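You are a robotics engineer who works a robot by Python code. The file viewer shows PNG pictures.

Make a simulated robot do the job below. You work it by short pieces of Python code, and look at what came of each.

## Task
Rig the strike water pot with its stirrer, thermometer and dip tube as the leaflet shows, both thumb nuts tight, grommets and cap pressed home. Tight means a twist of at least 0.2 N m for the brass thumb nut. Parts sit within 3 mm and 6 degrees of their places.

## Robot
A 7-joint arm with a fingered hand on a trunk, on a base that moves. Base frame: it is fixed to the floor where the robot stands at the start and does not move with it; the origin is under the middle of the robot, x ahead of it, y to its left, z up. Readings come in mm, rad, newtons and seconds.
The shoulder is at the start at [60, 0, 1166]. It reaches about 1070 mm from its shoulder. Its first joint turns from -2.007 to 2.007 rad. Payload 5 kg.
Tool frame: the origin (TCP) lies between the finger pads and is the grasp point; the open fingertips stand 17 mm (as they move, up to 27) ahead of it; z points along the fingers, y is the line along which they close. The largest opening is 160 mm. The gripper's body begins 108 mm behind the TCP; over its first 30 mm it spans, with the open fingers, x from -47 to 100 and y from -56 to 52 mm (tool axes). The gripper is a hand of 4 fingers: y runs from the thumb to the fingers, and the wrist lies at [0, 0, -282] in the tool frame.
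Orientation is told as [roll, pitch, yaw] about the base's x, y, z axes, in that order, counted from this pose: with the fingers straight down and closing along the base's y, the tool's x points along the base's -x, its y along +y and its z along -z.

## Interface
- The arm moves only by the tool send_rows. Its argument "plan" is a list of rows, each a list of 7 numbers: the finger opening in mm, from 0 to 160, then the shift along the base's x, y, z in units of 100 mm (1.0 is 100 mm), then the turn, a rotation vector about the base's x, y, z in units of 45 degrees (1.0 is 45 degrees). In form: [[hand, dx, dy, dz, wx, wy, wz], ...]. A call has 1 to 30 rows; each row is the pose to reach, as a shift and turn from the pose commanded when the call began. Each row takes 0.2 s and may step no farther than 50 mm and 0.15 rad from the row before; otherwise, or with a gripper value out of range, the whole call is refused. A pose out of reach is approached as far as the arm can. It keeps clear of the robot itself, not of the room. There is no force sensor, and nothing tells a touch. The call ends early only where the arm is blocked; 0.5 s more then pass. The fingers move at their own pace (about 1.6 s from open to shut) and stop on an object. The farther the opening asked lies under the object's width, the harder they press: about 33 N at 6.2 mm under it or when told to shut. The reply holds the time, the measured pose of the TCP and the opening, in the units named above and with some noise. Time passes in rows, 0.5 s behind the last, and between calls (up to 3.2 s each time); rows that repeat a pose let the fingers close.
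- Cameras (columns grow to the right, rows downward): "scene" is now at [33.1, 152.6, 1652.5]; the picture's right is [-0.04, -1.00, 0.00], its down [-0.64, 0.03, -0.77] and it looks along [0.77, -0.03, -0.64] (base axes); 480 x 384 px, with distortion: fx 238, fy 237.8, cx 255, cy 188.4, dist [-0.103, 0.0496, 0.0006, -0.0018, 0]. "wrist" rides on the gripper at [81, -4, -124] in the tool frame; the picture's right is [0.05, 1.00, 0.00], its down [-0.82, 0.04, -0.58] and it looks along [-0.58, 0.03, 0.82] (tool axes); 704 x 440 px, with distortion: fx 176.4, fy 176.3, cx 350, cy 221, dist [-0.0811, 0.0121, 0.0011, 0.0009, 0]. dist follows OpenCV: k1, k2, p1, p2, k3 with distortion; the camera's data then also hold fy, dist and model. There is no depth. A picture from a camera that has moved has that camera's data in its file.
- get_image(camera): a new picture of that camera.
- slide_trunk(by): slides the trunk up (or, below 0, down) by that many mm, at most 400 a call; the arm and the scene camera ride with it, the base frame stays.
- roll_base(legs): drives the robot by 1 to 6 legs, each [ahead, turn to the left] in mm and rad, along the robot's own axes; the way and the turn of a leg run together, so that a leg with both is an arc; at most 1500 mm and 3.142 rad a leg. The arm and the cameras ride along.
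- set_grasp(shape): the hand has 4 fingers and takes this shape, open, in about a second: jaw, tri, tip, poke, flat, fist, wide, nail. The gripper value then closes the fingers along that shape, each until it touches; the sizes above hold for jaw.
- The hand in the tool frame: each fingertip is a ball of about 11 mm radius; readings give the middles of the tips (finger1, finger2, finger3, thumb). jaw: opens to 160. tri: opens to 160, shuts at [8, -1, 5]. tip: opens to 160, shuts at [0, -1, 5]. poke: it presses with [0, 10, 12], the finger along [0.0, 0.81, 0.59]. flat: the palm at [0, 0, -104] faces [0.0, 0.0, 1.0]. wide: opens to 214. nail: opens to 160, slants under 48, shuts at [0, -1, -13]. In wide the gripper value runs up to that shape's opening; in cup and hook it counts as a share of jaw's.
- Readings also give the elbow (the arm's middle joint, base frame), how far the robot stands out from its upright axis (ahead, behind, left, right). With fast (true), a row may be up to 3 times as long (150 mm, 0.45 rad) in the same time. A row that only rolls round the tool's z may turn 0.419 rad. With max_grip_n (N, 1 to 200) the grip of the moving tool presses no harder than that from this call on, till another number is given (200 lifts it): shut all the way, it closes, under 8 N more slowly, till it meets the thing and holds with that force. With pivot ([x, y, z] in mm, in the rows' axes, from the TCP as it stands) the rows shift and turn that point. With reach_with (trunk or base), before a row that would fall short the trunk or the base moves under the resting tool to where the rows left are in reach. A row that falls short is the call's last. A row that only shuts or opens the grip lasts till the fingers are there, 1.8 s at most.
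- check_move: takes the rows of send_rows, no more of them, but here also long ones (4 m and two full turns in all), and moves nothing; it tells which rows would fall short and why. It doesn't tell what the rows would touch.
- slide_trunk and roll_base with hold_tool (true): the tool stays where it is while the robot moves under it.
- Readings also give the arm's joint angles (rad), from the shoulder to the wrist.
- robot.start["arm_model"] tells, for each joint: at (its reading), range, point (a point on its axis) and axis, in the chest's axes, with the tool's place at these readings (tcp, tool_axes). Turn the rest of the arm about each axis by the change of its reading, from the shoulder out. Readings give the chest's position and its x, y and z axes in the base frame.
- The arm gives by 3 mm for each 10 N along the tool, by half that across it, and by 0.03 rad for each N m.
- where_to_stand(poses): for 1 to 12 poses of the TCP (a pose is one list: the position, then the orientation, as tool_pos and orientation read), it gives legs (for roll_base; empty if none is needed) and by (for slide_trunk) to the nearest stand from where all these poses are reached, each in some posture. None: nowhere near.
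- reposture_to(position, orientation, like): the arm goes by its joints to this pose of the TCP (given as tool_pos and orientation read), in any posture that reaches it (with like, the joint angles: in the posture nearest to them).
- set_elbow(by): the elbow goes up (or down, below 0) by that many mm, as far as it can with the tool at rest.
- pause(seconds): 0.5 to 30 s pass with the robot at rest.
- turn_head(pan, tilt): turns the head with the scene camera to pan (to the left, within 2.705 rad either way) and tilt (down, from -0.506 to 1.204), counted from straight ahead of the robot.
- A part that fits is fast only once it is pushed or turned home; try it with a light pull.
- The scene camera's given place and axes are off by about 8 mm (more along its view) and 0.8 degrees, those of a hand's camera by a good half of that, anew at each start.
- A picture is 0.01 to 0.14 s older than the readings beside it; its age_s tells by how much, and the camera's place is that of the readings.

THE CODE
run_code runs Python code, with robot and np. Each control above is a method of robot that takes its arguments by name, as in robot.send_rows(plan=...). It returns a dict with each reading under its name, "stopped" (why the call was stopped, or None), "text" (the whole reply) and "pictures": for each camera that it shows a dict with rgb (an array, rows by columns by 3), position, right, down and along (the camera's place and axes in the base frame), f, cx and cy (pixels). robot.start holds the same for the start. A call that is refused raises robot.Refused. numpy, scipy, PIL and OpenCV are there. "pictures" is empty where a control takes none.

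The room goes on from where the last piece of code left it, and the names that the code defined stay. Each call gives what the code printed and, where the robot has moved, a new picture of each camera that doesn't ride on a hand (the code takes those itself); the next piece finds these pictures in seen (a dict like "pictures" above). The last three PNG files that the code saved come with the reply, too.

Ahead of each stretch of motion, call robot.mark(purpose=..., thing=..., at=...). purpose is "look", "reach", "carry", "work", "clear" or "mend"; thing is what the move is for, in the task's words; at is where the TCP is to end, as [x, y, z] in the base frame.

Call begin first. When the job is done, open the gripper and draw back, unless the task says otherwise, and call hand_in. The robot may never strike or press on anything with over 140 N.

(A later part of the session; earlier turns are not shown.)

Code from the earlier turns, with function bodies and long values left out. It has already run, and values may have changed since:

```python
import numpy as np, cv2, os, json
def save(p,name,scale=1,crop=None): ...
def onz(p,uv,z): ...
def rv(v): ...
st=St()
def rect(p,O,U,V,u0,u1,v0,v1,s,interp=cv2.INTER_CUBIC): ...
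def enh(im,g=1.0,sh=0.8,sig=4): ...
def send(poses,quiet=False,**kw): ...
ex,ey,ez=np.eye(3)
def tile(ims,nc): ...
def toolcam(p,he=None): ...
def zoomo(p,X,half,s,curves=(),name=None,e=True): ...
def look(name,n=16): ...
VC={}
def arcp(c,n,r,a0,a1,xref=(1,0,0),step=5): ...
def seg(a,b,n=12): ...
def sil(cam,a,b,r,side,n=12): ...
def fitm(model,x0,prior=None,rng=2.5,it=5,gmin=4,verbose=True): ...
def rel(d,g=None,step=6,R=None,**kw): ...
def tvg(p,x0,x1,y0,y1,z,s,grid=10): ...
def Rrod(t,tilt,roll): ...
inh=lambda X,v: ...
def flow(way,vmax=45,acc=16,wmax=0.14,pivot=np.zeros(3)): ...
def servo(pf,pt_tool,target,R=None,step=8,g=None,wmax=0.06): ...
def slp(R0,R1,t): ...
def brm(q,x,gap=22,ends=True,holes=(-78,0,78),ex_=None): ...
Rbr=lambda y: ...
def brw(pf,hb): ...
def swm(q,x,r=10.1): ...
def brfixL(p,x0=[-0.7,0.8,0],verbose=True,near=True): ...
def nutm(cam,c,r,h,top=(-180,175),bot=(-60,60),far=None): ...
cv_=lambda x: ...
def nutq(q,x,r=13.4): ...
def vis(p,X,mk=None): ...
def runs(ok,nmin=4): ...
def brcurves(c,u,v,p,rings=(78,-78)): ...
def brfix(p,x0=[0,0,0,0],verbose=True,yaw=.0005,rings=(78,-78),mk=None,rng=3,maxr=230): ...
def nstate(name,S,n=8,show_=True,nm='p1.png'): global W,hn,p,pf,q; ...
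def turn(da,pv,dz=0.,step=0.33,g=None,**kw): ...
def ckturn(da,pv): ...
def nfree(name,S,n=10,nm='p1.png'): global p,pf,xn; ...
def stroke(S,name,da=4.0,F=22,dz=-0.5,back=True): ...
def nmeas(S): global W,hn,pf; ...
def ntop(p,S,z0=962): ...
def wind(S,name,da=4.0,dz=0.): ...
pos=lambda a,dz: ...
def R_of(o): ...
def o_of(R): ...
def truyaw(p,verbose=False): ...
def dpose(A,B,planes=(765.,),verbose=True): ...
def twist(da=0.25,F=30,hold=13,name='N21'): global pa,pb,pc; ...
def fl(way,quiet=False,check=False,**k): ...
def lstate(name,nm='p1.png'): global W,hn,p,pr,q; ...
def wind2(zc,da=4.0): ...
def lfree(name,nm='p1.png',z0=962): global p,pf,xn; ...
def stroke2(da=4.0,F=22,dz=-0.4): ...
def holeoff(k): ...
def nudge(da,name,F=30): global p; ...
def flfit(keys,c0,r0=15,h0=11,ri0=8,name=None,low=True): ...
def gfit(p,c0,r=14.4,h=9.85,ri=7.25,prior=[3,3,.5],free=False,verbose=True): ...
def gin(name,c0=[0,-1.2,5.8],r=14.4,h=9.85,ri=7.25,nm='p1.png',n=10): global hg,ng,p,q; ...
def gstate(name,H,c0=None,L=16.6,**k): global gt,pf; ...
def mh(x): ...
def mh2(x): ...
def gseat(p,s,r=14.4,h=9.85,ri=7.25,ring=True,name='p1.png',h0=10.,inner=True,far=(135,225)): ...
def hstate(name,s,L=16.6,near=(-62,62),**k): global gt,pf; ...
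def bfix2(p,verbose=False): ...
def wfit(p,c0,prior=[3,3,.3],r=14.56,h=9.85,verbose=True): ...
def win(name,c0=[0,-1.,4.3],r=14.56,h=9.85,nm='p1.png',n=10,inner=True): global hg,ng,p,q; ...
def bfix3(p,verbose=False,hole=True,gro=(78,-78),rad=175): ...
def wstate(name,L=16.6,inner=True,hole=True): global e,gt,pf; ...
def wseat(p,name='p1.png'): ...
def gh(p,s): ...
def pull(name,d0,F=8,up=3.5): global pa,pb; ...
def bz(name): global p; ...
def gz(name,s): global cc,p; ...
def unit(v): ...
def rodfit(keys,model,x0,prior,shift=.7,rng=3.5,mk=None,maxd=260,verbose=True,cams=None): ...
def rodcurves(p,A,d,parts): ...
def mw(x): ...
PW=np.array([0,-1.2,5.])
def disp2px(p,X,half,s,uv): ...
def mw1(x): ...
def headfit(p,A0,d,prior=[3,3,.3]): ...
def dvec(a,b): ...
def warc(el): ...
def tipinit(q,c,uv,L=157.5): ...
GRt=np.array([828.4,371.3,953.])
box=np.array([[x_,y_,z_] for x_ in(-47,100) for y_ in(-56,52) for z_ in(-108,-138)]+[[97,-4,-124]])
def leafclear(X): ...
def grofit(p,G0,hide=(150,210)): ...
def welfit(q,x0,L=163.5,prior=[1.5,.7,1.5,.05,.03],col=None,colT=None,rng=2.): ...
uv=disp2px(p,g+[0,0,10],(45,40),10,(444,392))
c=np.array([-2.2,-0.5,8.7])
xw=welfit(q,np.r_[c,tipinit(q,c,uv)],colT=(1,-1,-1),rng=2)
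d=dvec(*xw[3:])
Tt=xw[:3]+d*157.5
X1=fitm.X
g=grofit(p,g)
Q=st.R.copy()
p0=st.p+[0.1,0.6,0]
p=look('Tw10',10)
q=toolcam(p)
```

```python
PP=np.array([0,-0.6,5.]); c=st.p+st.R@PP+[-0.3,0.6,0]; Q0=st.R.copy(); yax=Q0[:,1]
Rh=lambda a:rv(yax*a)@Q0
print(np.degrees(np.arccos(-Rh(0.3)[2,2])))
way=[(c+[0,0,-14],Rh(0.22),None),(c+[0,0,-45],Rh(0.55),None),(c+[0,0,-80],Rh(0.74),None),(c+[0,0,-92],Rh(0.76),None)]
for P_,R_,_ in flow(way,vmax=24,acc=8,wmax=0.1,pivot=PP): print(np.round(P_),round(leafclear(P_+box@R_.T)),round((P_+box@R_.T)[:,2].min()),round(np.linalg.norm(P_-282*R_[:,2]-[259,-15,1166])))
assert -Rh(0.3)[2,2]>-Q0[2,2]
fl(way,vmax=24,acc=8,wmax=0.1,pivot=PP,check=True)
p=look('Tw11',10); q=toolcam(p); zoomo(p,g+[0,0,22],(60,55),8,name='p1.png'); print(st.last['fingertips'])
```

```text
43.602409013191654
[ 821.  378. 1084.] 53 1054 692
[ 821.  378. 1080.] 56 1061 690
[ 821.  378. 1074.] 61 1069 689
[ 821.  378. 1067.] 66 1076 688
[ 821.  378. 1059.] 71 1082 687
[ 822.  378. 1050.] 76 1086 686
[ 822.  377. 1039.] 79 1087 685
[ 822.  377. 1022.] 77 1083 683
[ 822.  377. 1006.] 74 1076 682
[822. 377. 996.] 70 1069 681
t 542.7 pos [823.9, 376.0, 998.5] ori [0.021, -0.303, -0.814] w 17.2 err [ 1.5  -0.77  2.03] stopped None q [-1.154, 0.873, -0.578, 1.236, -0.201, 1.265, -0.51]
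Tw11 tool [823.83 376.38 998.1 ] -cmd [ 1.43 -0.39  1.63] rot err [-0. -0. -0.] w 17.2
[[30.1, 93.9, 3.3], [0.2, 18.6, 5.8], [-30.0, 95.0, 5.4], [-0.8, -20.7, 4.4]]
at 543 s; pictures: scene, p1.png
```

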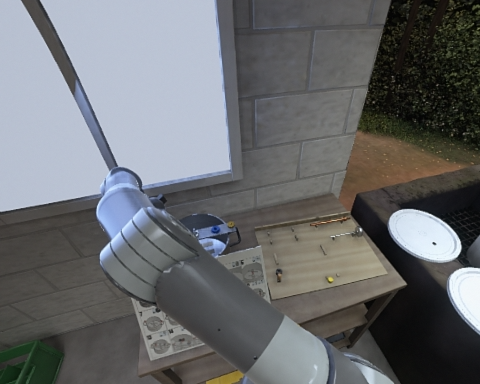

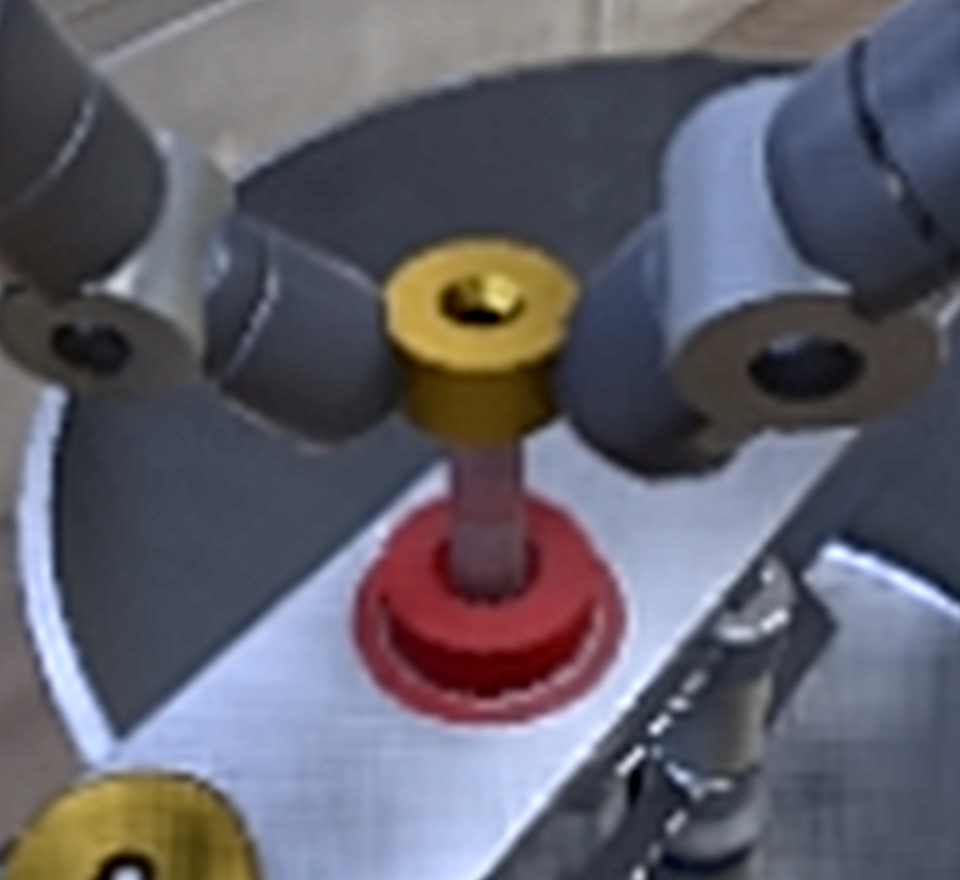

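```python
g=grofit(p,g); X2=fitm.X
def topfit(p,A0,prior=[3,3,1.]):
    def m(x):
        A=x[:3]; xr=p['position']-A
        return [(p,arcp(A,ez,10.85,-80,80,xr,8),None,A),(p,arcp(A,ez,10.85,110,250,xr,8),None,A),(p,arcp(A-12.05*ez,ez,10.85,-55,55,xr,8),None,A)]
    return fitm(m,A0,prior,rng=3,it=7)
A0=onz(p,disp2px(p,np.array([828.976,371.813,954.085])+[0,0,22],(60,55),8,(482,300)),p['tp'][2]-4.8+6)
A=topfit(p,A0); print('head top - grommet',A-g,'in hand',inh(A-6*ez,p)); zoomo(p,g+[0,0,22],(45,45),9,curves=fitm.X+X2,name='p1.png')
```

```text
x [828.155, 371.418, 953.73] sd [0.18, 0.17, 0.31]
  res ['-0.02/0.26(17/23)', '0.08/0.14(23/23)', '0.08/0.06(4/4)', '0.12/0.10(4/4)']
x [826.833, 373.341, 999.877] sd [0.32, 0.29, 0.35]
  res ['-0.45/0.44(19/21)', '-0.08/0.09(18/18)', '0.20/0.15(14/14)']
head top - grommet [-1.32  1.92 46.15] in hand [-2.81 -0.01  5.31]
at 543 s; pictures: p1.png
```

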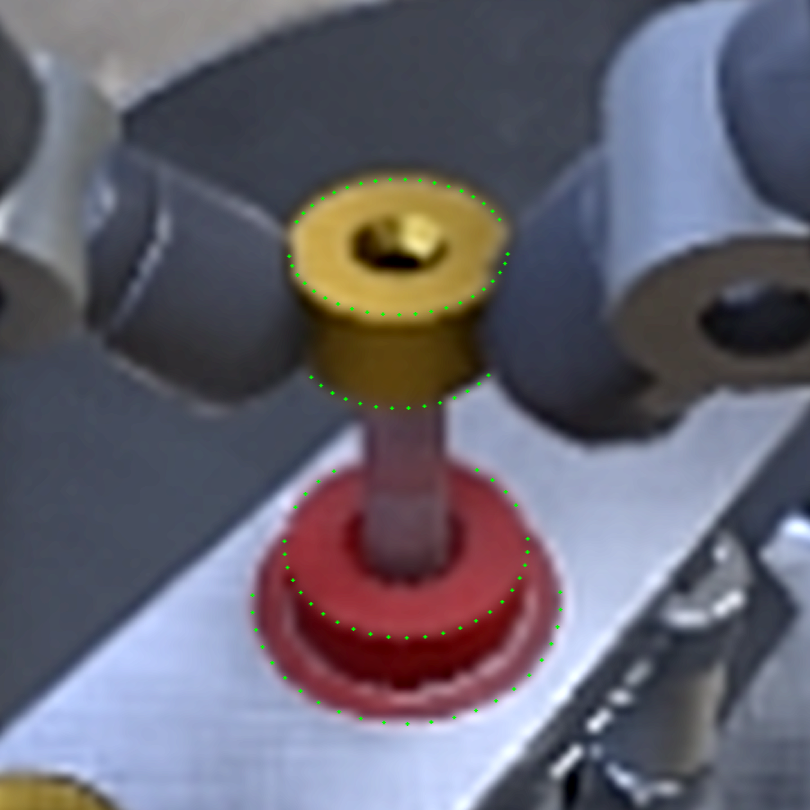

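```python
c=st.p+st.R@PP; Q0=st.R.copy(); yax=Q0[:,1]
fl([(c+[0.8,-1.2,-12],rv(yax*0.18)@Q0,None),(c+[1.0,-1.5,-28.5],rv(yax*0.27)@Q0,None)],vmax=10,acc=5,wmax=0.08,pivot=PP)
p=look('Tw12',10); g=grofit(p,g); X2=fitm.X; A=topfit(p,g+[0,0,17.5]); print('head top - grommet',A-g,'in hand',inh(A-6*ez,p)); zoomo(p,g+[0,0,8],(45,40),10,curves=fitm.X,name='p1.png')
```

```text
t 544.1 pos [825.4, 377.2, 970.7] ori [0.017, -0.034, -0.809] w 17.3 err [1.08 2.89 2.51] stopped None q [-0.953, 0.876, -0.422, 1.206, -0.033, 1.299, -0.695]
Tw12 tool [825.34 376.51 970.52] -cmd [1.03 2.2  2.33] rot err [-0. -0. -0.] w 17.3
x [827.677, 372.672, 953.687] sd [0.16, 0.13, 0.36]
  res ['-0.03/0.35(17/23)', '-0.02/0.21(20/23)', '-0.65/0.00(1/4)', '0.26/0.18(2/4)']
x [827.753, 373.74, 971.754] sd [0.23, 0.19, 0.41]
  res ['-0.13/0.27(18/21)', '-0.07/0.14(17/18)', '0.14/0.22(13/14)']
head top - grommet [ 0.08  1.07 18.07] in hand [-3.51 -0.25  4.88]
at 544 s; pictures: scene, p1.png
```

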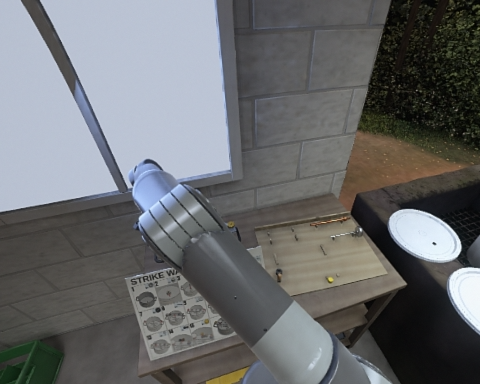

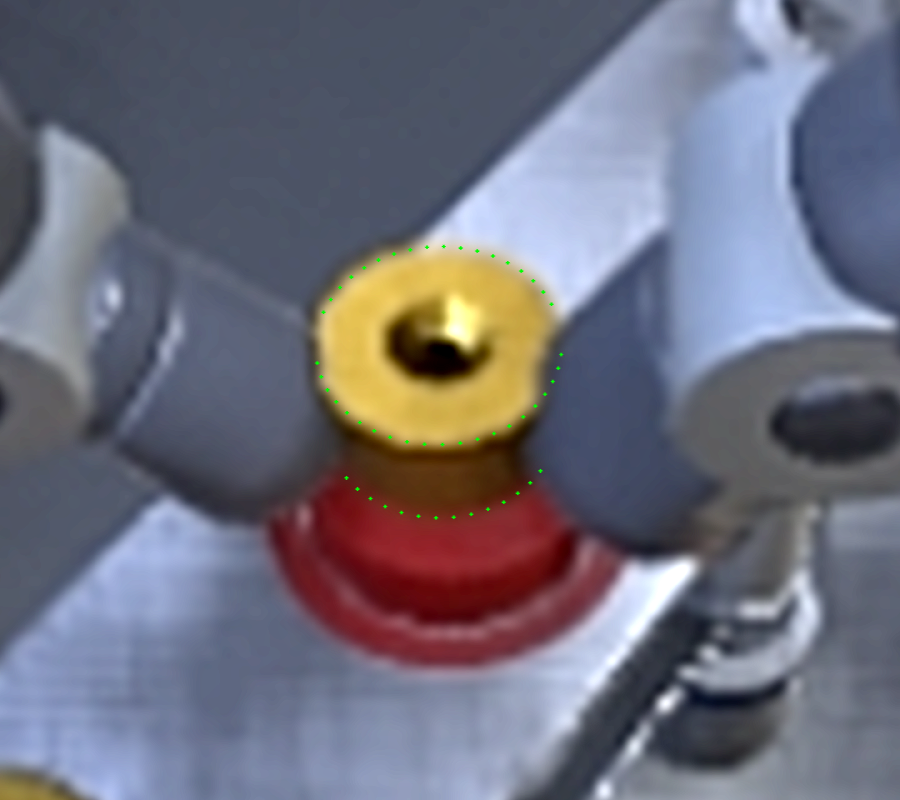

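```python
robot.mark(purpose='clear',thing='thermowell',at=[826,372,1000])
p0=st.p+[0,-0.8,-1.6]; Q=st.R.copy()
send([(p0,Q,0),(p0,Q,36),(p0+[0,0,2],Q,36),(p0+[0,0,12],Q,36),(p0+[1,-2,30],Q,36)])
p=look('Tw13',12); g=grofit(p,g); X2=fitm.X; A=topfit(p,g+[0,0,12]); print('head top - grommet',A-g); zoomo(p,g+[0,0,8],(45,40),10,curves=fitm.X,name='p1.png')
```

```text
t 546.2 pos [825.4, 371.8, 998.7] ori [0.022, -0.033, -0.808] w 36.1 err [0.08 0.29 2.11] stopped None q [-0.948, 0.843, -0.428, 1.192, -0.066, 1.351, -0.71]
Tw13 tool [826.71 372.07 998.66] -cmd [1.4  0.56 2.07] rot err [ 0. -0. -0.] w 36.1
x [827.974, 371.518, 954.049] sd [0.13, 0.11, 0.36]
  res ['-0.13/0.28(19/23)', '0.06/0.10(23/23)', '-0.71/0.13(3/4)', '-0.55/0.13(3/4)']
x [828.075, 371.252, 966.004] sd [0.21, 0.19, 0.51]
  res ['-0.13/0.13(21/21)', '-0.02/0.08(18/18)', '0.14/0.12(14/14)']
head top - grommet [ 0.1  -0.27 11.96]
at 546 s; pictures: scene, p1.png
```

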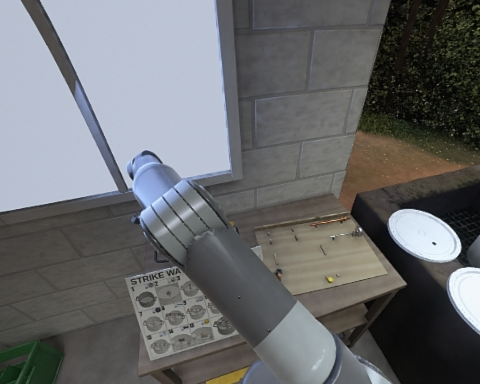

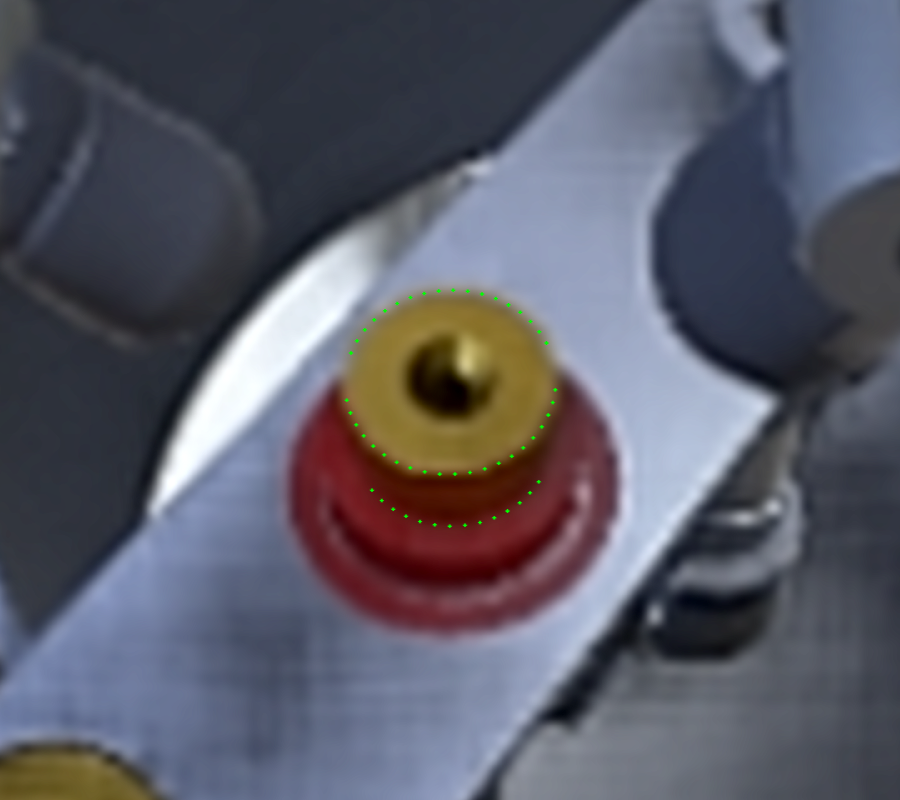

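```python
def md(x):
    A=x[:3]; T=x[3:6]; d=unit(T-A); L=np.linalg.norm(T-A)
    return A,d,[(0,x[6],x[7],'ab',6),(x[6]+8,L-2,x[8],'b',40)]
ks=['K21','K18','K17','K16','K25','K22','E4','M2','S3']
xd=rodfit(ks,md,[966.3,-409,789,952.8,-217,789,12,11,4.8],[4,4,2,3,3,2,2,2,.3],rng=4,maxd=300)
xd=rodfit(ks,md,xd,[4,4,2,3,3,2,2,2,.3],rng=2.5,maxd=300)
print(np.linalg.norm(xd[:3]-xd[3:6]))
save(tile([zoomo(VC[k],xd[3:6] if k in('K25','K22','S3') else xd[:3],(38,32),5,curves=rodfit.cur[i]) for i,k in enumerate(ks[:8])],4),'p1.png')
save(tile([tvg(VC[k],840,1030,-480,-330,789.,4) for k in('T2','M1')],2),'p2.png')
```

```text
[965.74, -407.84, 789.29, 953.79, -214.65, 785.18, 10.95, 9.4, 3.47] 
 sd [0.25, 0.41, 0.41, 0.26, 0.31, 0.42, 0.08, 0.06, 0.02] 
 [[0.9, -1.2, 0.5], [0.3, -1.4, 0.2], [-1.2, 0.3, -1.3], [0.7, -0.2, 2.6], [-0.1, 0.9, -0.2], [0.1, 1.2, -0.9], [0.0, -0.9, 0.2], [-1.6, 1.8, -2.0], [1.0, -0.4, 0.4]]
[965.01, -405.99, 787.19, 954.17, -214.73, 784.85, 10.32, 9.53, 3.4] 
 sd [0.25, 0.41, 0.42, 0.26, 0.31, 0.42, 0.07, 0.06, 0.02] 
 [[0.6, -0.6, 0.2], [-0.1, -0.7, -0.1], [-0.7, -0.5, 1.1], [-0.2, 0.6, 1.0], [0.2, 1.5, -1.5], [0.4, 0.4, -1.4], [-0.8, -1.4, 1.1], [-0.4, 0.7, -0.9], [1.1, -0.0, 0.2]]
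191.57565703730612
at 546 s; pictures: p1.png, p2.png
```

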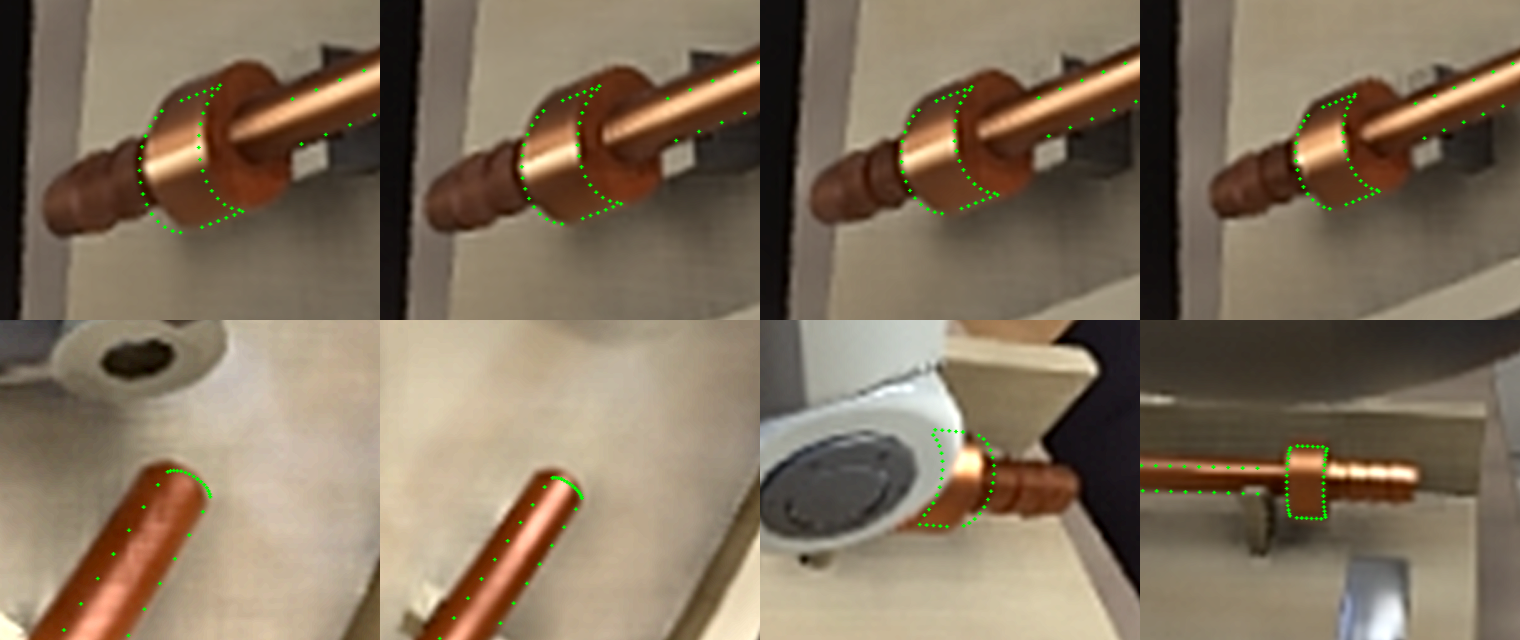

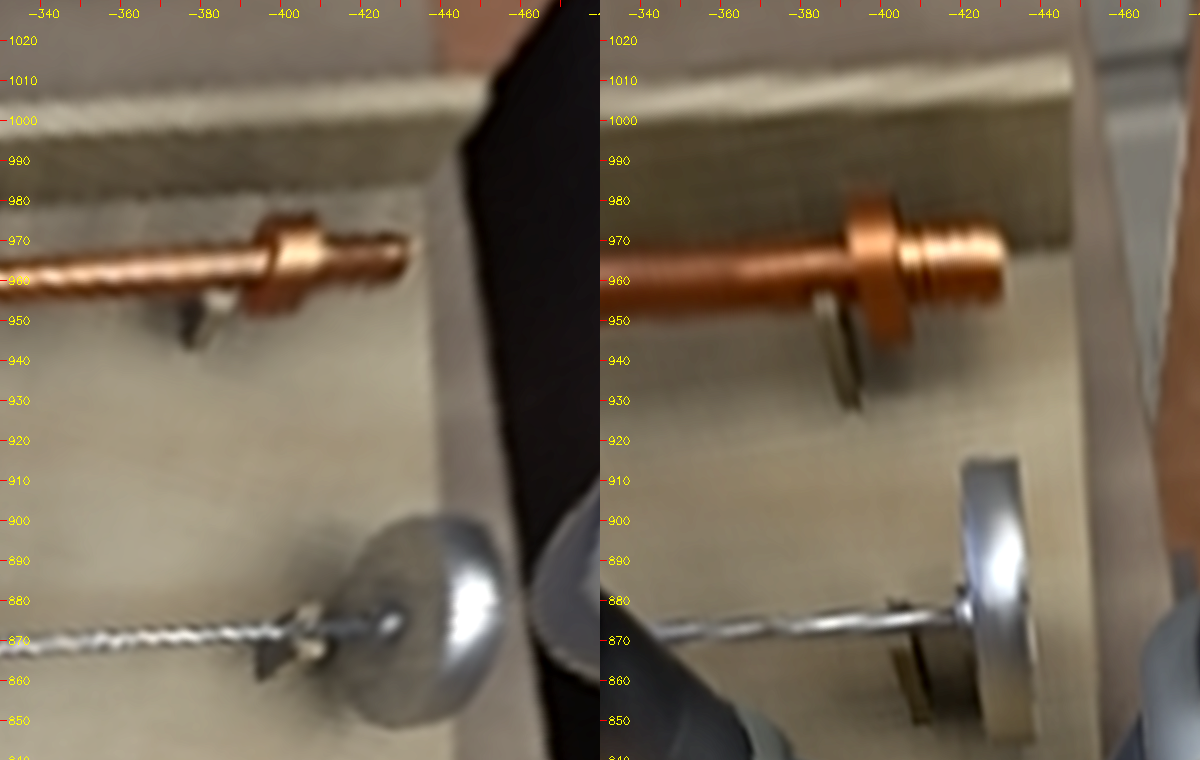

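```python
qa=toolcam(VC['Tw10']); qb=toolcam(VC['Tw13'])
def sidev(q,x0,s=4):
    im=np.ascontiguousarray(enh(rect(q,np.array([x0,0,0.]),-ey,-ez,-150,130,-30,120,s,cv2.INTER_LANCZOS4),0.9,0.3,3))
    for y in range(-120,150,20):
        u=int((150-y)*s); cv2.line(im,(u,0),(u,8),(255,0,0),1); cv2.putText(im,str(y),(u-12,20),0,0.4,(255,0,0),1)
    for z in range(-100,30,20):
        v=int((120+z)*s); cv2.line(im,(0,v),(8,v),(255,0,0),1); cv2.putText(im,str(z),(10,v+4),0,0.4,(255,0,0),1)
    return im
save(tile([sidev(qa,0),sidev(qa,13)],1),'p1.png')
save(tile([tvg(VC[k],960,1200,-560,-160,760.,1.9,grid=20) for k in('T2','K16','Bg4','Tw13')],2),'p2.png')
```

```text
at 546 s; pictures: p1.png, p2.png
```

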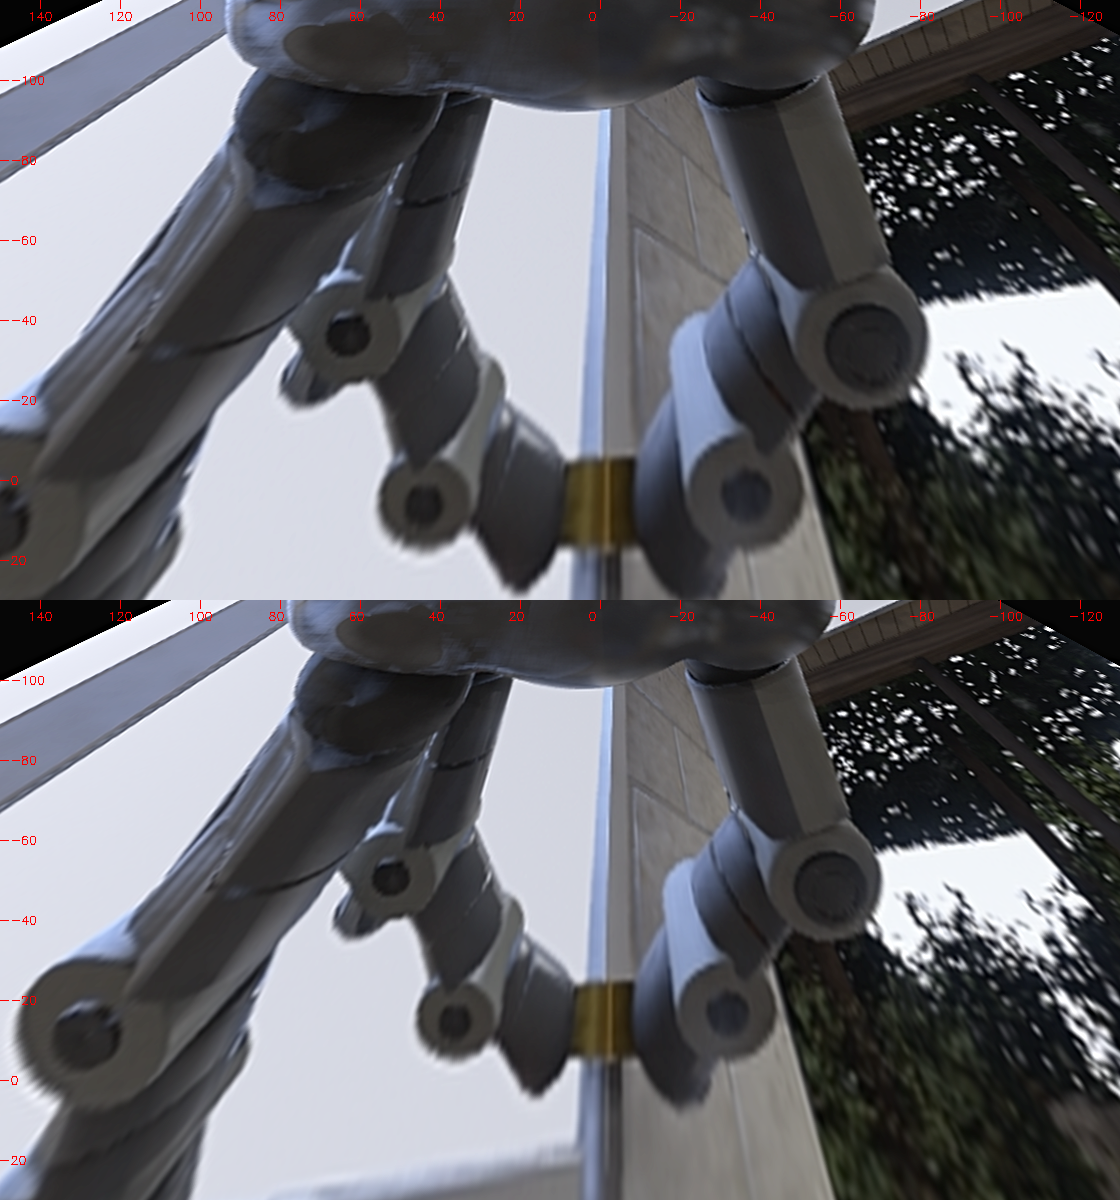

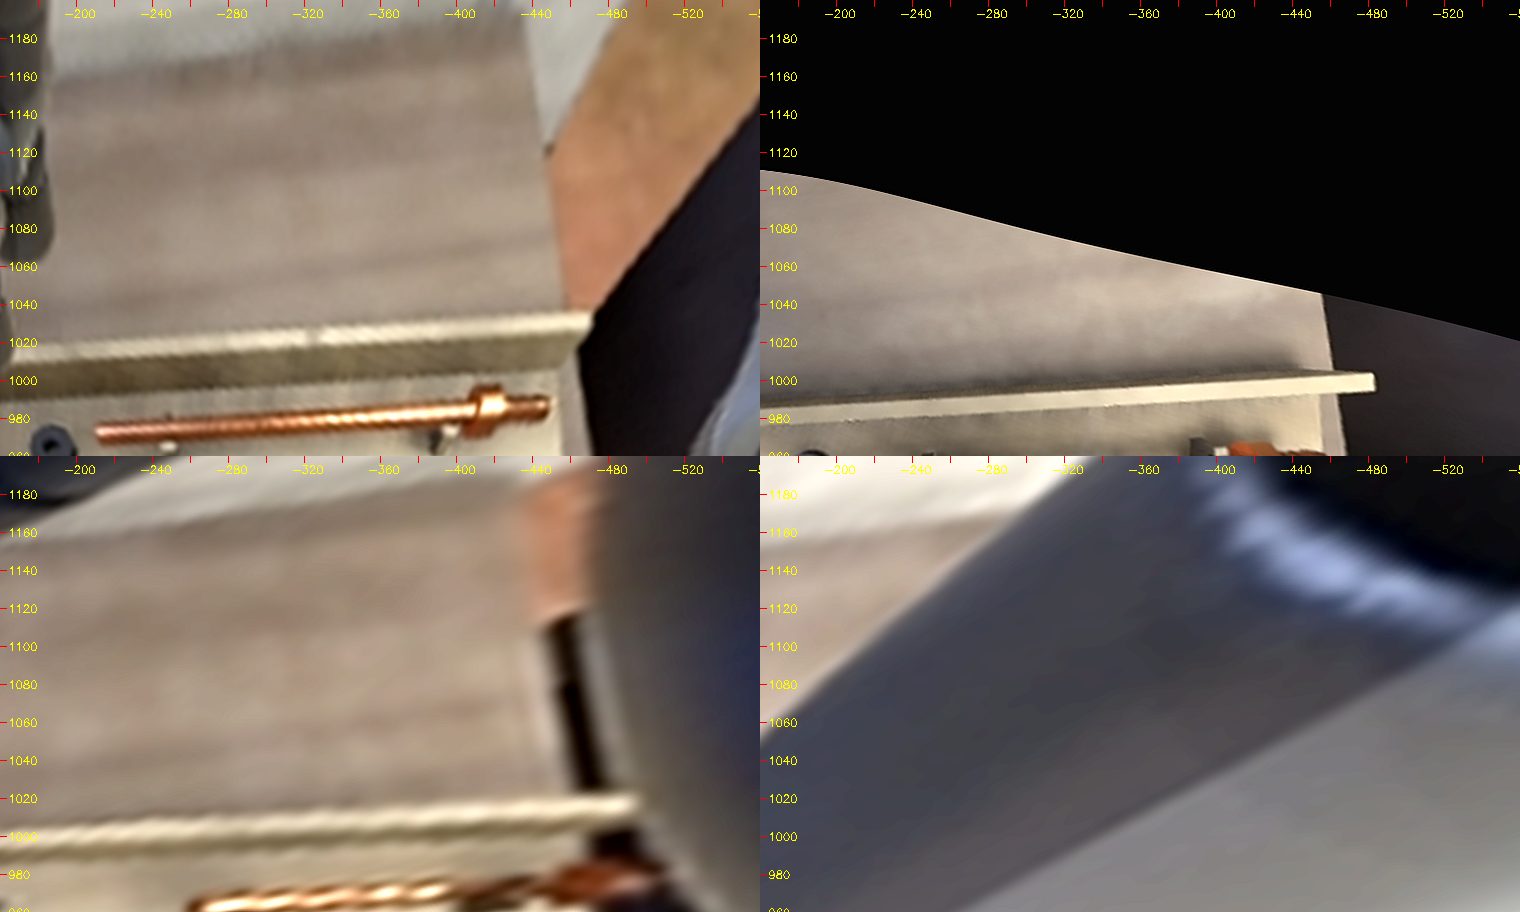

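```python
def ml(x):
    o=[]
    for k in('K16','K21','K17','T2','M1','M2'):
        p_=VC[k]
        for dx in(0,x[3]):
            X=seg(np.array([x[0]+dx-x[1]*80,-340,x[2]]),np.array([x[0]+dx+x[1]*15,-435,x[2]]),20)
            o+=[(p_,X[s],None,None) for s in SEL[k]]
    return o
SEL={k:runs(vis(VC[k],seg(np.array([995,-340,792.]),np.array([1001,-435,792.]),20))) for k in('K16','K21','K17','T2','M1','M2')}
xl=fitm(ml,[997,0.065,792,7],[4,.01,4,1.5],rng=3,it=8)
save(tile([zoomo(VC[k],np.array([985,-405,790.]),(50,40),5,curves=[X for cam,X,_,_ in ml(xl) if cam is VC[k]]+[arcp(np.array([966.7,-431,788]),[0.06,-1,0],5,0,360,ex,30)]) for k in('K16','K21','K17','T2','M1','M2')],3),'p1.png')
```

```text
x [996.968, 0.056, 793.893, 7.503] sd [0.04, 0.0, 0.07, 0.04]
  res ['0.03/0.18(20/20)', '0.04/0.09(20/20)', '-0.60/0.21(20/20)', '-0.57/0.18(20/20)', '0.54/0.19(20/20)', '0.62/0.10(20/20)', '0.04/0.12(9/9)', '-0.00/0.06(9/9)', '0.19/0.15(20/20)', '0.08/0.20(20/20)']
at 546 s; pictures: p1.png
```

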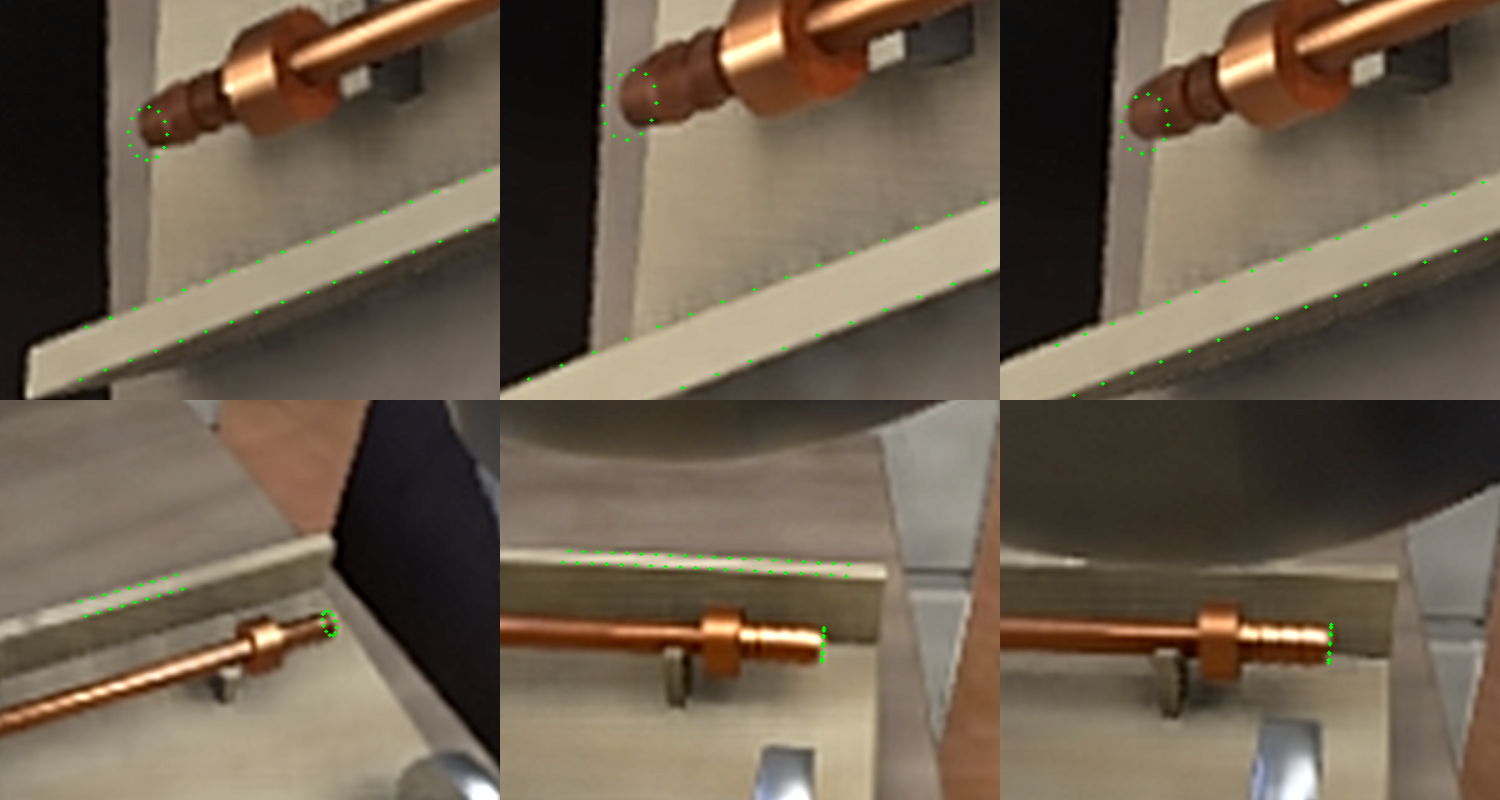

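```python
def mt(x):
    A=x[:3]; T=x[3:6]; d=unit(T-A); L=np.linalg.norm(T-A)
    return A,d,[(0,x[6],x[7],'ab',6),(x[6]+25,L-2,x[8],'b',30)]
ks=['M1','M2','M3','E12','E10','T2','E1','K16']
xt=rodfit(ks,mt,[874,-437,793,864.5,-281,793,13,24,2.],[4,4,2,3,3,2,2,2,.2],rng=4,maxd=330)
xt=rodfit(ks,mt,xt,[4,4,2,3,3,2,2,2,.2],rng=2.5,maxd=330)
print(np.linalg.norm(xt[:3]-xt[3:6]))
save(tile([zoomo(VC[k],xt[:3]+[0,15,0],(48,40),4,curves=rodfit.cur[i]) for i,k in enumerate(ks[:8])],4),'p1.png')
td=unit([-0.057,0.998,0]); Bp=np.array([965.8,-420,788.])
def cyl_d(Pp,A,d,h,r):
    v=Pp-A; s=v@d; rr=np.linalg.norm(v-np.outer(s,d),axis=1); a=np.maximum(-s,s-h); b=rr-r
    return np.where((a<0)&(b<0),np.maximum(a,b),np.hypot(np.maximum(a,0),np.maximum(b,0)))
def chain(op):
    e=(op-16.5)/2
    return (seg(np.array([0,20+e,6.]),np.array([0,39.4+e,-10])),10.7),(seg(np.array([0,-22.5-e,4.]),np.array([0,-33.5-e,-17])),13),(np.vstack([seg(np.array([x_,-33.5-e,-17.]),np.array([x_,-59-e*.7,-49])) for x_ in(-5,5)]),13.5)
for rho in(.15,.22,.3):
  for tau in(-.1,-.25,-.4):
    Q=Rrod(td,tau,rho); tp=Bp+[-.5,0,1.5]-Q@PW; f,t1,t2=[(tp+X@Q.T,r) for X,r in chain(16)]
    lip=np.hypot(np.maximum(997-0.056*(f[0][:,1]+420)-f[0][:,0],0),np.maximum(f[0][:,2]-794,0)).min()-f[1]
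    dial=cyl_d(t2[0],xt[:3],unit(xt[3:6]-xt[:3]),xt[6],xt[7]).min()-t2[1]
    col=min(cyl_d(X,np.array([965,-406.5,788]),td,10.5,10.85).min()-r for X,r in(f,t1))
    print(rho,tau,'lip %.1f dial %.1f collar %.1f thumb z %.1f reach %.0f'%(lip,dial,col,t1[0][0,2],np.linalg.norm(tp-282*Q[:,2]-[259,-15,1166])))
```

```text
[873.48, -436.84, 792.36, 864.95, -280.32, 792.08, 12.05, 24.93, 0.03] 
 sd [0.34, 0.27, 0.37, 0.34, 0.31, 0.42, 0.06, 0.06, 0.02] 
 [[-0.5, -0.5, -0.2], [-0.6, -0.9, -0.1], [0.0, -0.1, -0.6], [1.3, -0.5, 2.0], [-0.7, 0.3, -0.6], [-0.3, -2.1, -2.4], [0.5, 1.4, 0.5], [0.3, 2.4, 1.3]]
[872.95, -436.87, 791.98, 864.31, -281.05, 792.19, 12.06, 24.95, 0.0] 
 sd [0.36, 0.27, 0.38, 0.36, 0.37, 0.44, 0.06, 0.07, 0.02] 
 [[-0.1, -0.4, 0.2], [-0.2, -0.8, 0.2], [0.5, -0.1, -0.2], [-0.4, -0.3, 0.1], [-0.2, 0.4, -0.2], [-0.0, -1.4, -1.2], [0.9, 2.0, 1.2], [-0.4, 0.5, -0.1]]
156.06279328638567
0.15 -0.1 lip -4.3 dial 11.8 collar 4.1 thumb z 787.3 reach 770
0.15 -0.25 lip -4.4 dial 12.4 collar 4.0 thumb z 787.3 reach 749
0.15 -0.4 lip -4.5 dial 13.9 collar 3.8 thumb z 787.3 reach 734
0.22 -0.1 lip -2.6 dial 6.8 collar 4.0 thumb z 785.9 reach 754
0.22 -0.25 lip -2.6 dial 7.7 collar 3.9 thumb z 785.9 reach 734
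0.22 -0.4 lip -2.7 dial 10.1 collar 3.8 thumb z 785.8 reach 718
0.3 -0.1 lip -0.8 dial 0.7 collar 3.9 thumb z 784.2 reach 736
0.3 -0.25 lip -0.8 dial 2.3 collar 3.8 thumb z 784.2 reach 716
0.3 -0.4 lip -1.0 dial 6.1 collar 3.7 thumb z 784.2 reach 702
at 546 s; pictures: p1.png
```

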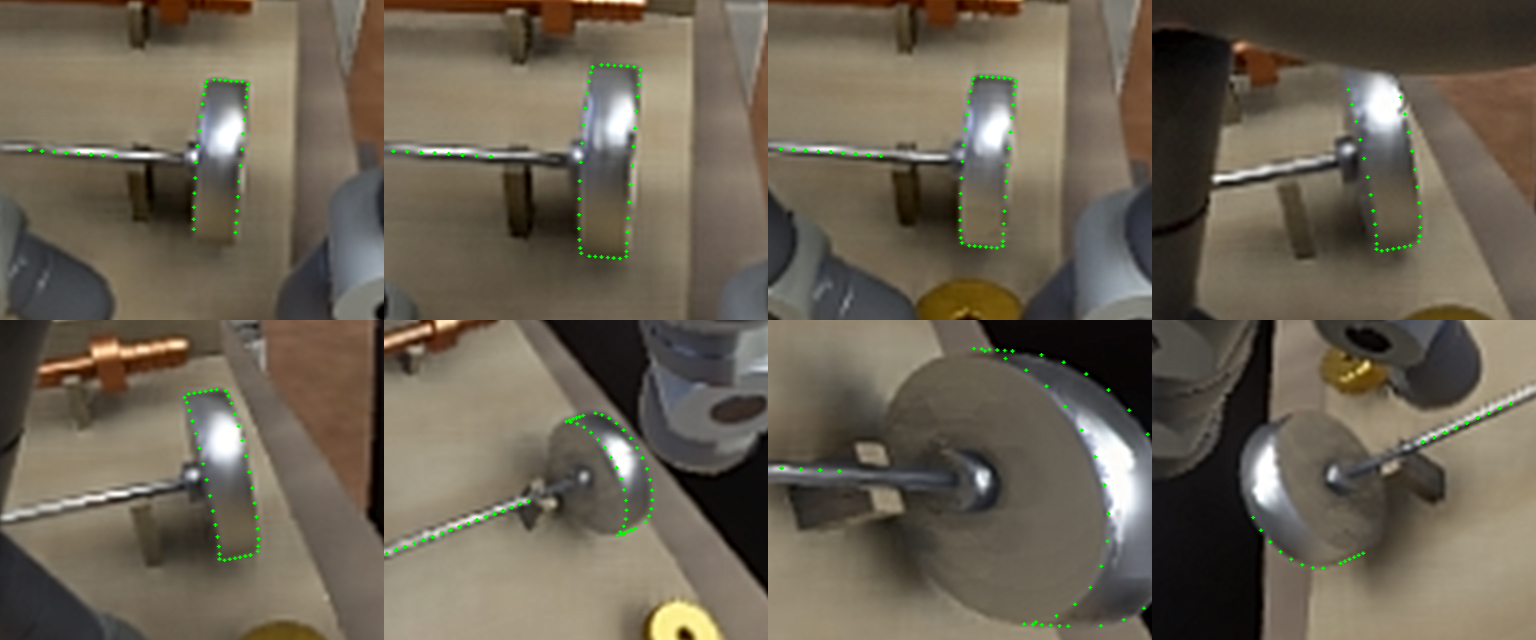

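```python
Rd=Rrod(td,-0.35,0.31); PD=np.array([0,-0.4,5.]); Q0=st.R.copy()
robot.mark(purpose='reach',thing='dip tube',at=[964,-418,794])
hov=Bp+[-1.5,-1,0]-Rd@PD+np.array([-7,3,24])
fl([([835,330,1020],slp(Q0,Rd,.08),17),([870,120,1015],slp(Q0,Rd,.4),17),([925,-220,925],slp(Q0,Rd,.9),17),(hov+[-8,14,26],Rd,17),(hov,Rd,17)],vmax=48,check=True)
p=look('D1',14); print(st.last['fingertips']); zoomo(p,Bp+[0,15,5],(90,70),5,name='p1.png')
```

```text
t 550.6 pos [957.7, -415.5, 819.1] ori [0.326, -0.334, -1.622] w 16.4 err [1.55 0.85 2.5 ] stopped None q [0.11, 1.175, -0.473, 1.175, 0.365, 0.531, -0.859]
D1 tool [ 957.27 -415.39  818.36] -cmd [1.12 0.96 1.76] rot err [-0.  0.  0.] w 16.4
[[29.5, 124.6, -15.0], [0.0, 18.8, 6.6], [-30.1, 124.6, -15.2], [0.6, -20.4, 3.7]]
at 551 s; pictures: scene, p1.png
```

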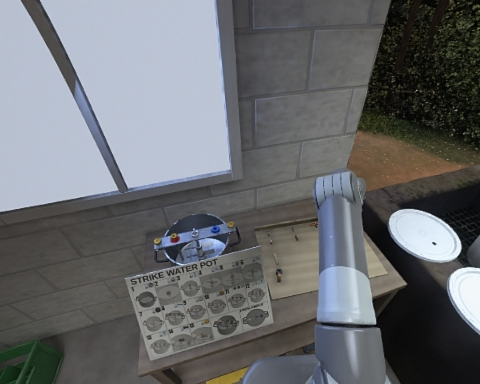

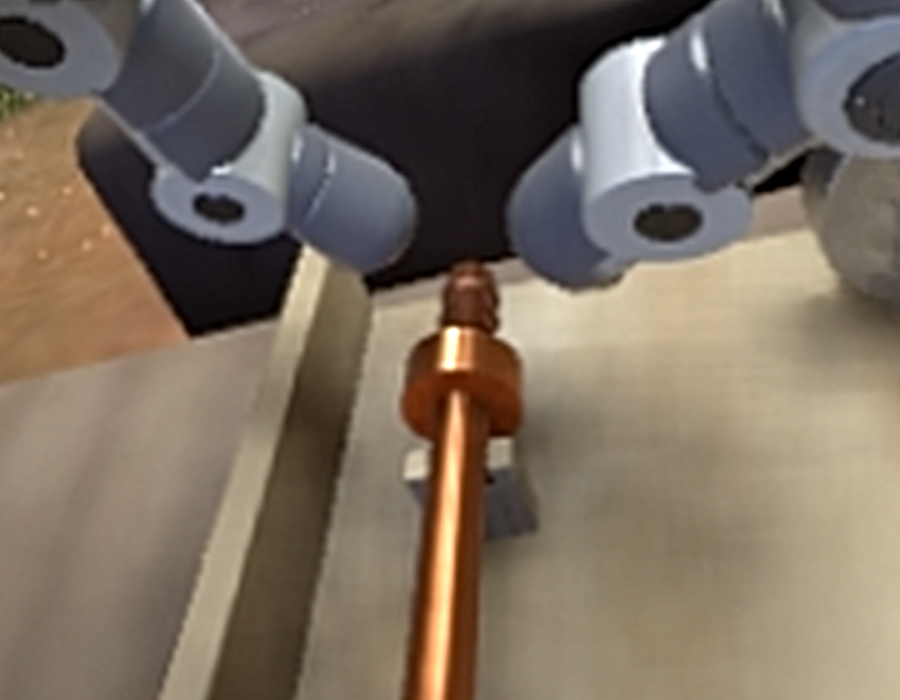

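```python
def dipfit(p,x0,prior=[2,2,.8,.01,.01,.5,.5]):
    def m(x):
        C=x[:3]; d=unit([x[3],1,x[4]]); xr=p['position']-C   # C: middle of the collar's lower face
        return [(p,arcp(C,d,x[5],-135,135,xr,9),None,C),(p,arcp(C-d*x[6],d,x[5],-70,70,xr,9),None,C)]+[(p,sil(p,C+d*25,C+d*95,4.7,sg,20),None,C+d*50) for sg in(1,-1)]
    return fitm(m,x0,prior,rng=3,it=7)
xc=dipfit(p,[964.5,-396,787.5,-0.057,-0.008,10.85,10.3]); dd=unit([xc[3],1,xc[4]]); Bp=xc[:3]-dd*23.5
print('barb grip point',Bp,'in hand',inh(Bp,p),dd@p['tR'])
zoomo(p,Bp+[0,20,0],(45,40),10,curves=fitm.X+[(arcp(xc[:3]-dd*35,dd,4.2,-90,90,ez,20),(255,0,0)),(arcp(Bp,dd,5.4,-100,100,ez,20),(0,255,255))],name='p1.png')
```

```text
x [963.587, -394.117, 788.497, -0.054, -0.003, 10.887, 9.634] sd [0.23, 0.47, 0.55, 0.0, 0.01, 0.07, 0.17]
  res ['-0.02/0.33(30/31)', '0.02/0.18(16/16)', '-0.04/0.14(20/20)', '-0.16/0.26(20/20)']
barb grip point [ 964.86 -417.58  788.56] in hand [ 8.04 -1.84 29.7 ] [ 0.94  0.   -0.34]
at 551 s; pictures: p1.png
```

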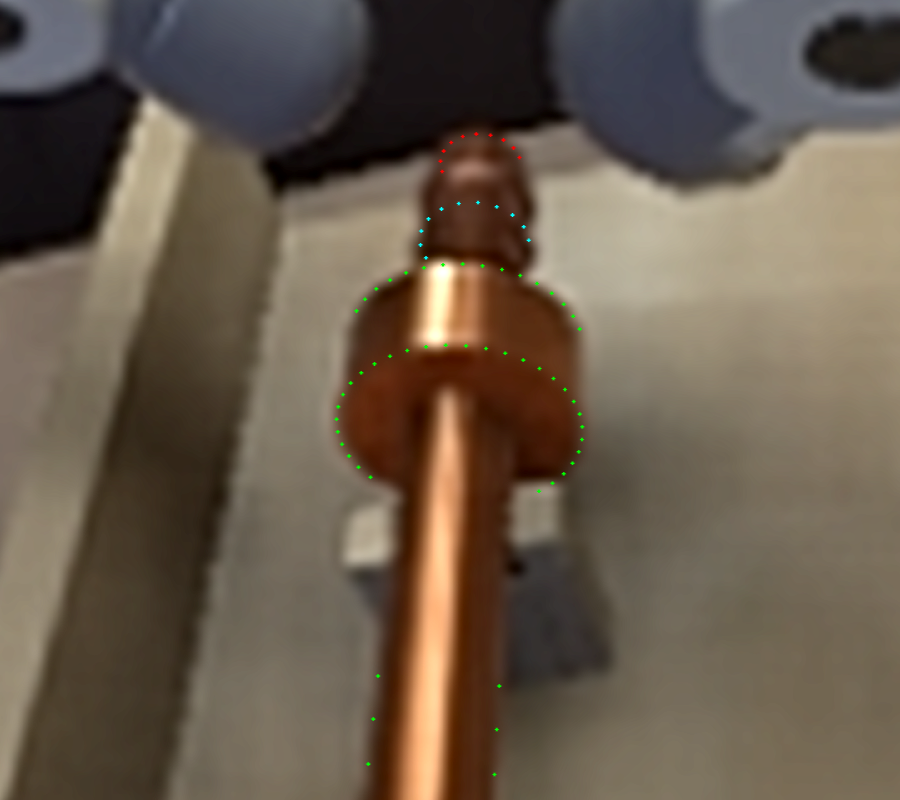

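```python
PD=np.array([0,0.1,5.])
servo(p,PD+[0,0,8],Bp,step=9)
p=look('D2',10); xc=dipfit(p,xc,[2,2,.5,.005,.005,.05,.05]); dd=unit([xc[3],1,xc[4]]); Bp=xc[:3]-dd*23.5; print('in hand',inh(Bp,p))
zoomo(p,Bp+[0,8,0],(55,40),9,curves=fitm.X,name='p1.png')
```

```text
t 551.6 pos [961.6, -413.3, 800.3] ori [0.326, -0.334, -1.622] w 16.4 err [1.87 1.01 1.88] stopped None q [0.112, 1.213, -0.468, 1.147, 0.37, 0.515, -0.841]
D2 tool [ 961.34 -414.41  799.37] -cmd [ 1.61 -0.1   0.96] rot err [-0.  0.  0.] w 16.4
x [963.613, -394.442, 788.663, -0.056, 0.002, 10.822, 9.618] sd [0.15, 0.37, 0.32, 0.0, 0.0, 0.04, 0.05]
  res ['0.09/0.29(27/31)', '0.12/0.28(16/16)', '-0.17/0.18(20/20)', '-0.23/0.43(20/20)']
in hand [ 0.4  -0.02 11.85]
at 552 s; pictures: scene, p1.png
```

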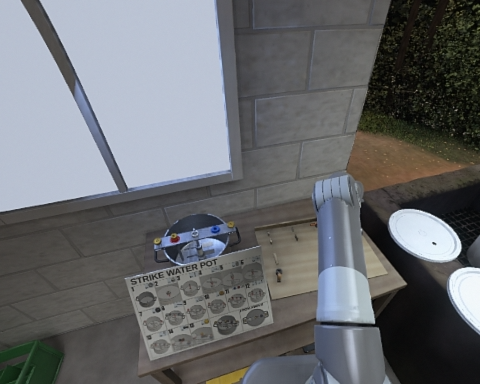

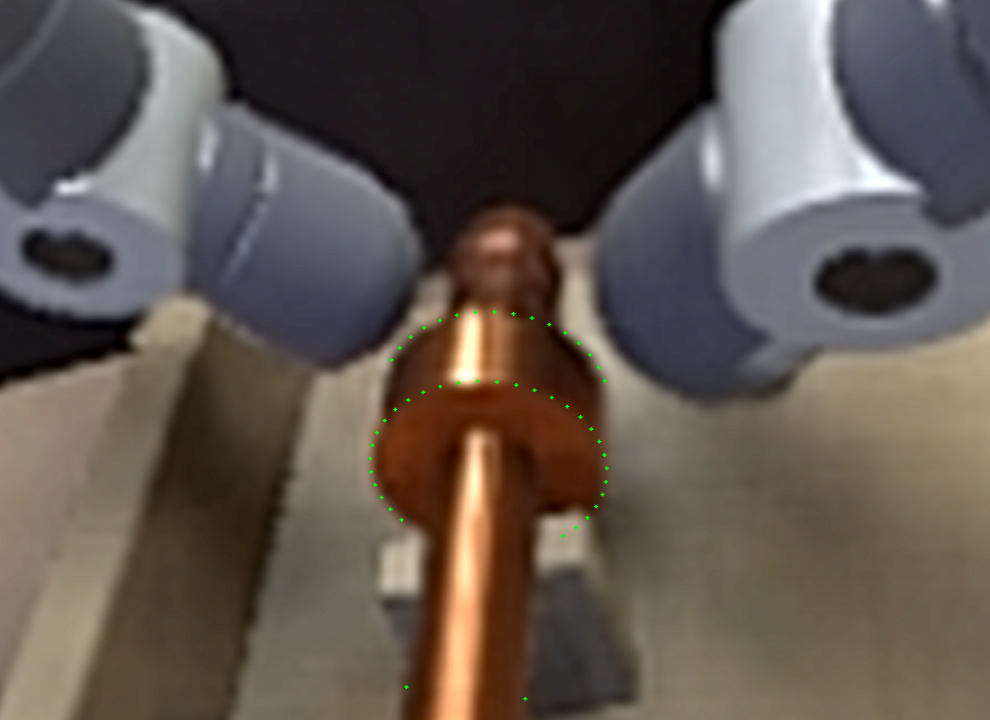

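```python
rel(st.R@np.array([0.2,-0.2,7.0]),step=3.5)
p=look('D3',10); xc=dipfit(p,xc,[2,2,.5,.005,.005,.05,.05]); dd=unit([xc[3],1,xc[4]]); Bp=xc[:3]-dd*23.5; print('in hand',inh(Bp,p),st.last['fingertips'])
zoomo(p,Bp+[0,8,0],(55,40),9,curves=fitm.X,name='p1.png')
```

```text
t 552.4 pos [963.0, -414.5, 795.9] ori [0.326, -0.334, -1.622] w 16.3 err [1.31 1.92 3.87] stopped None q [0.115, 1.229, -0.466, 1.129, 0.37, 0.517, -0.838]
D3 tool [ 963.5  -414.87  794.48] -cmd [1.81 1.54 2.45] rot err [-0.  0.  0.] w 16.3
x [963.668, -393.299, 788.855, -0.059, 0.009, 10.782, 9.583] sd [0.14, 0.36, 0.3, 0.0, 0.0, 0.04, 0.05]
  res ['-0.01/0.26(28/31)', '0.20/0.24(13/16)', '-0.21/0.20(20/20)', '-0.13/0.44(20/20)']
in hand [ 0.21 -0.39  6.31] [[29.5, 124.6, -15.0], [0.0, 18.8, 6.6], [-30.1, 124.6, -15.2], [0.6, -20.4, 3.7]]
at 552 s; pictures: scene, p1.png
```

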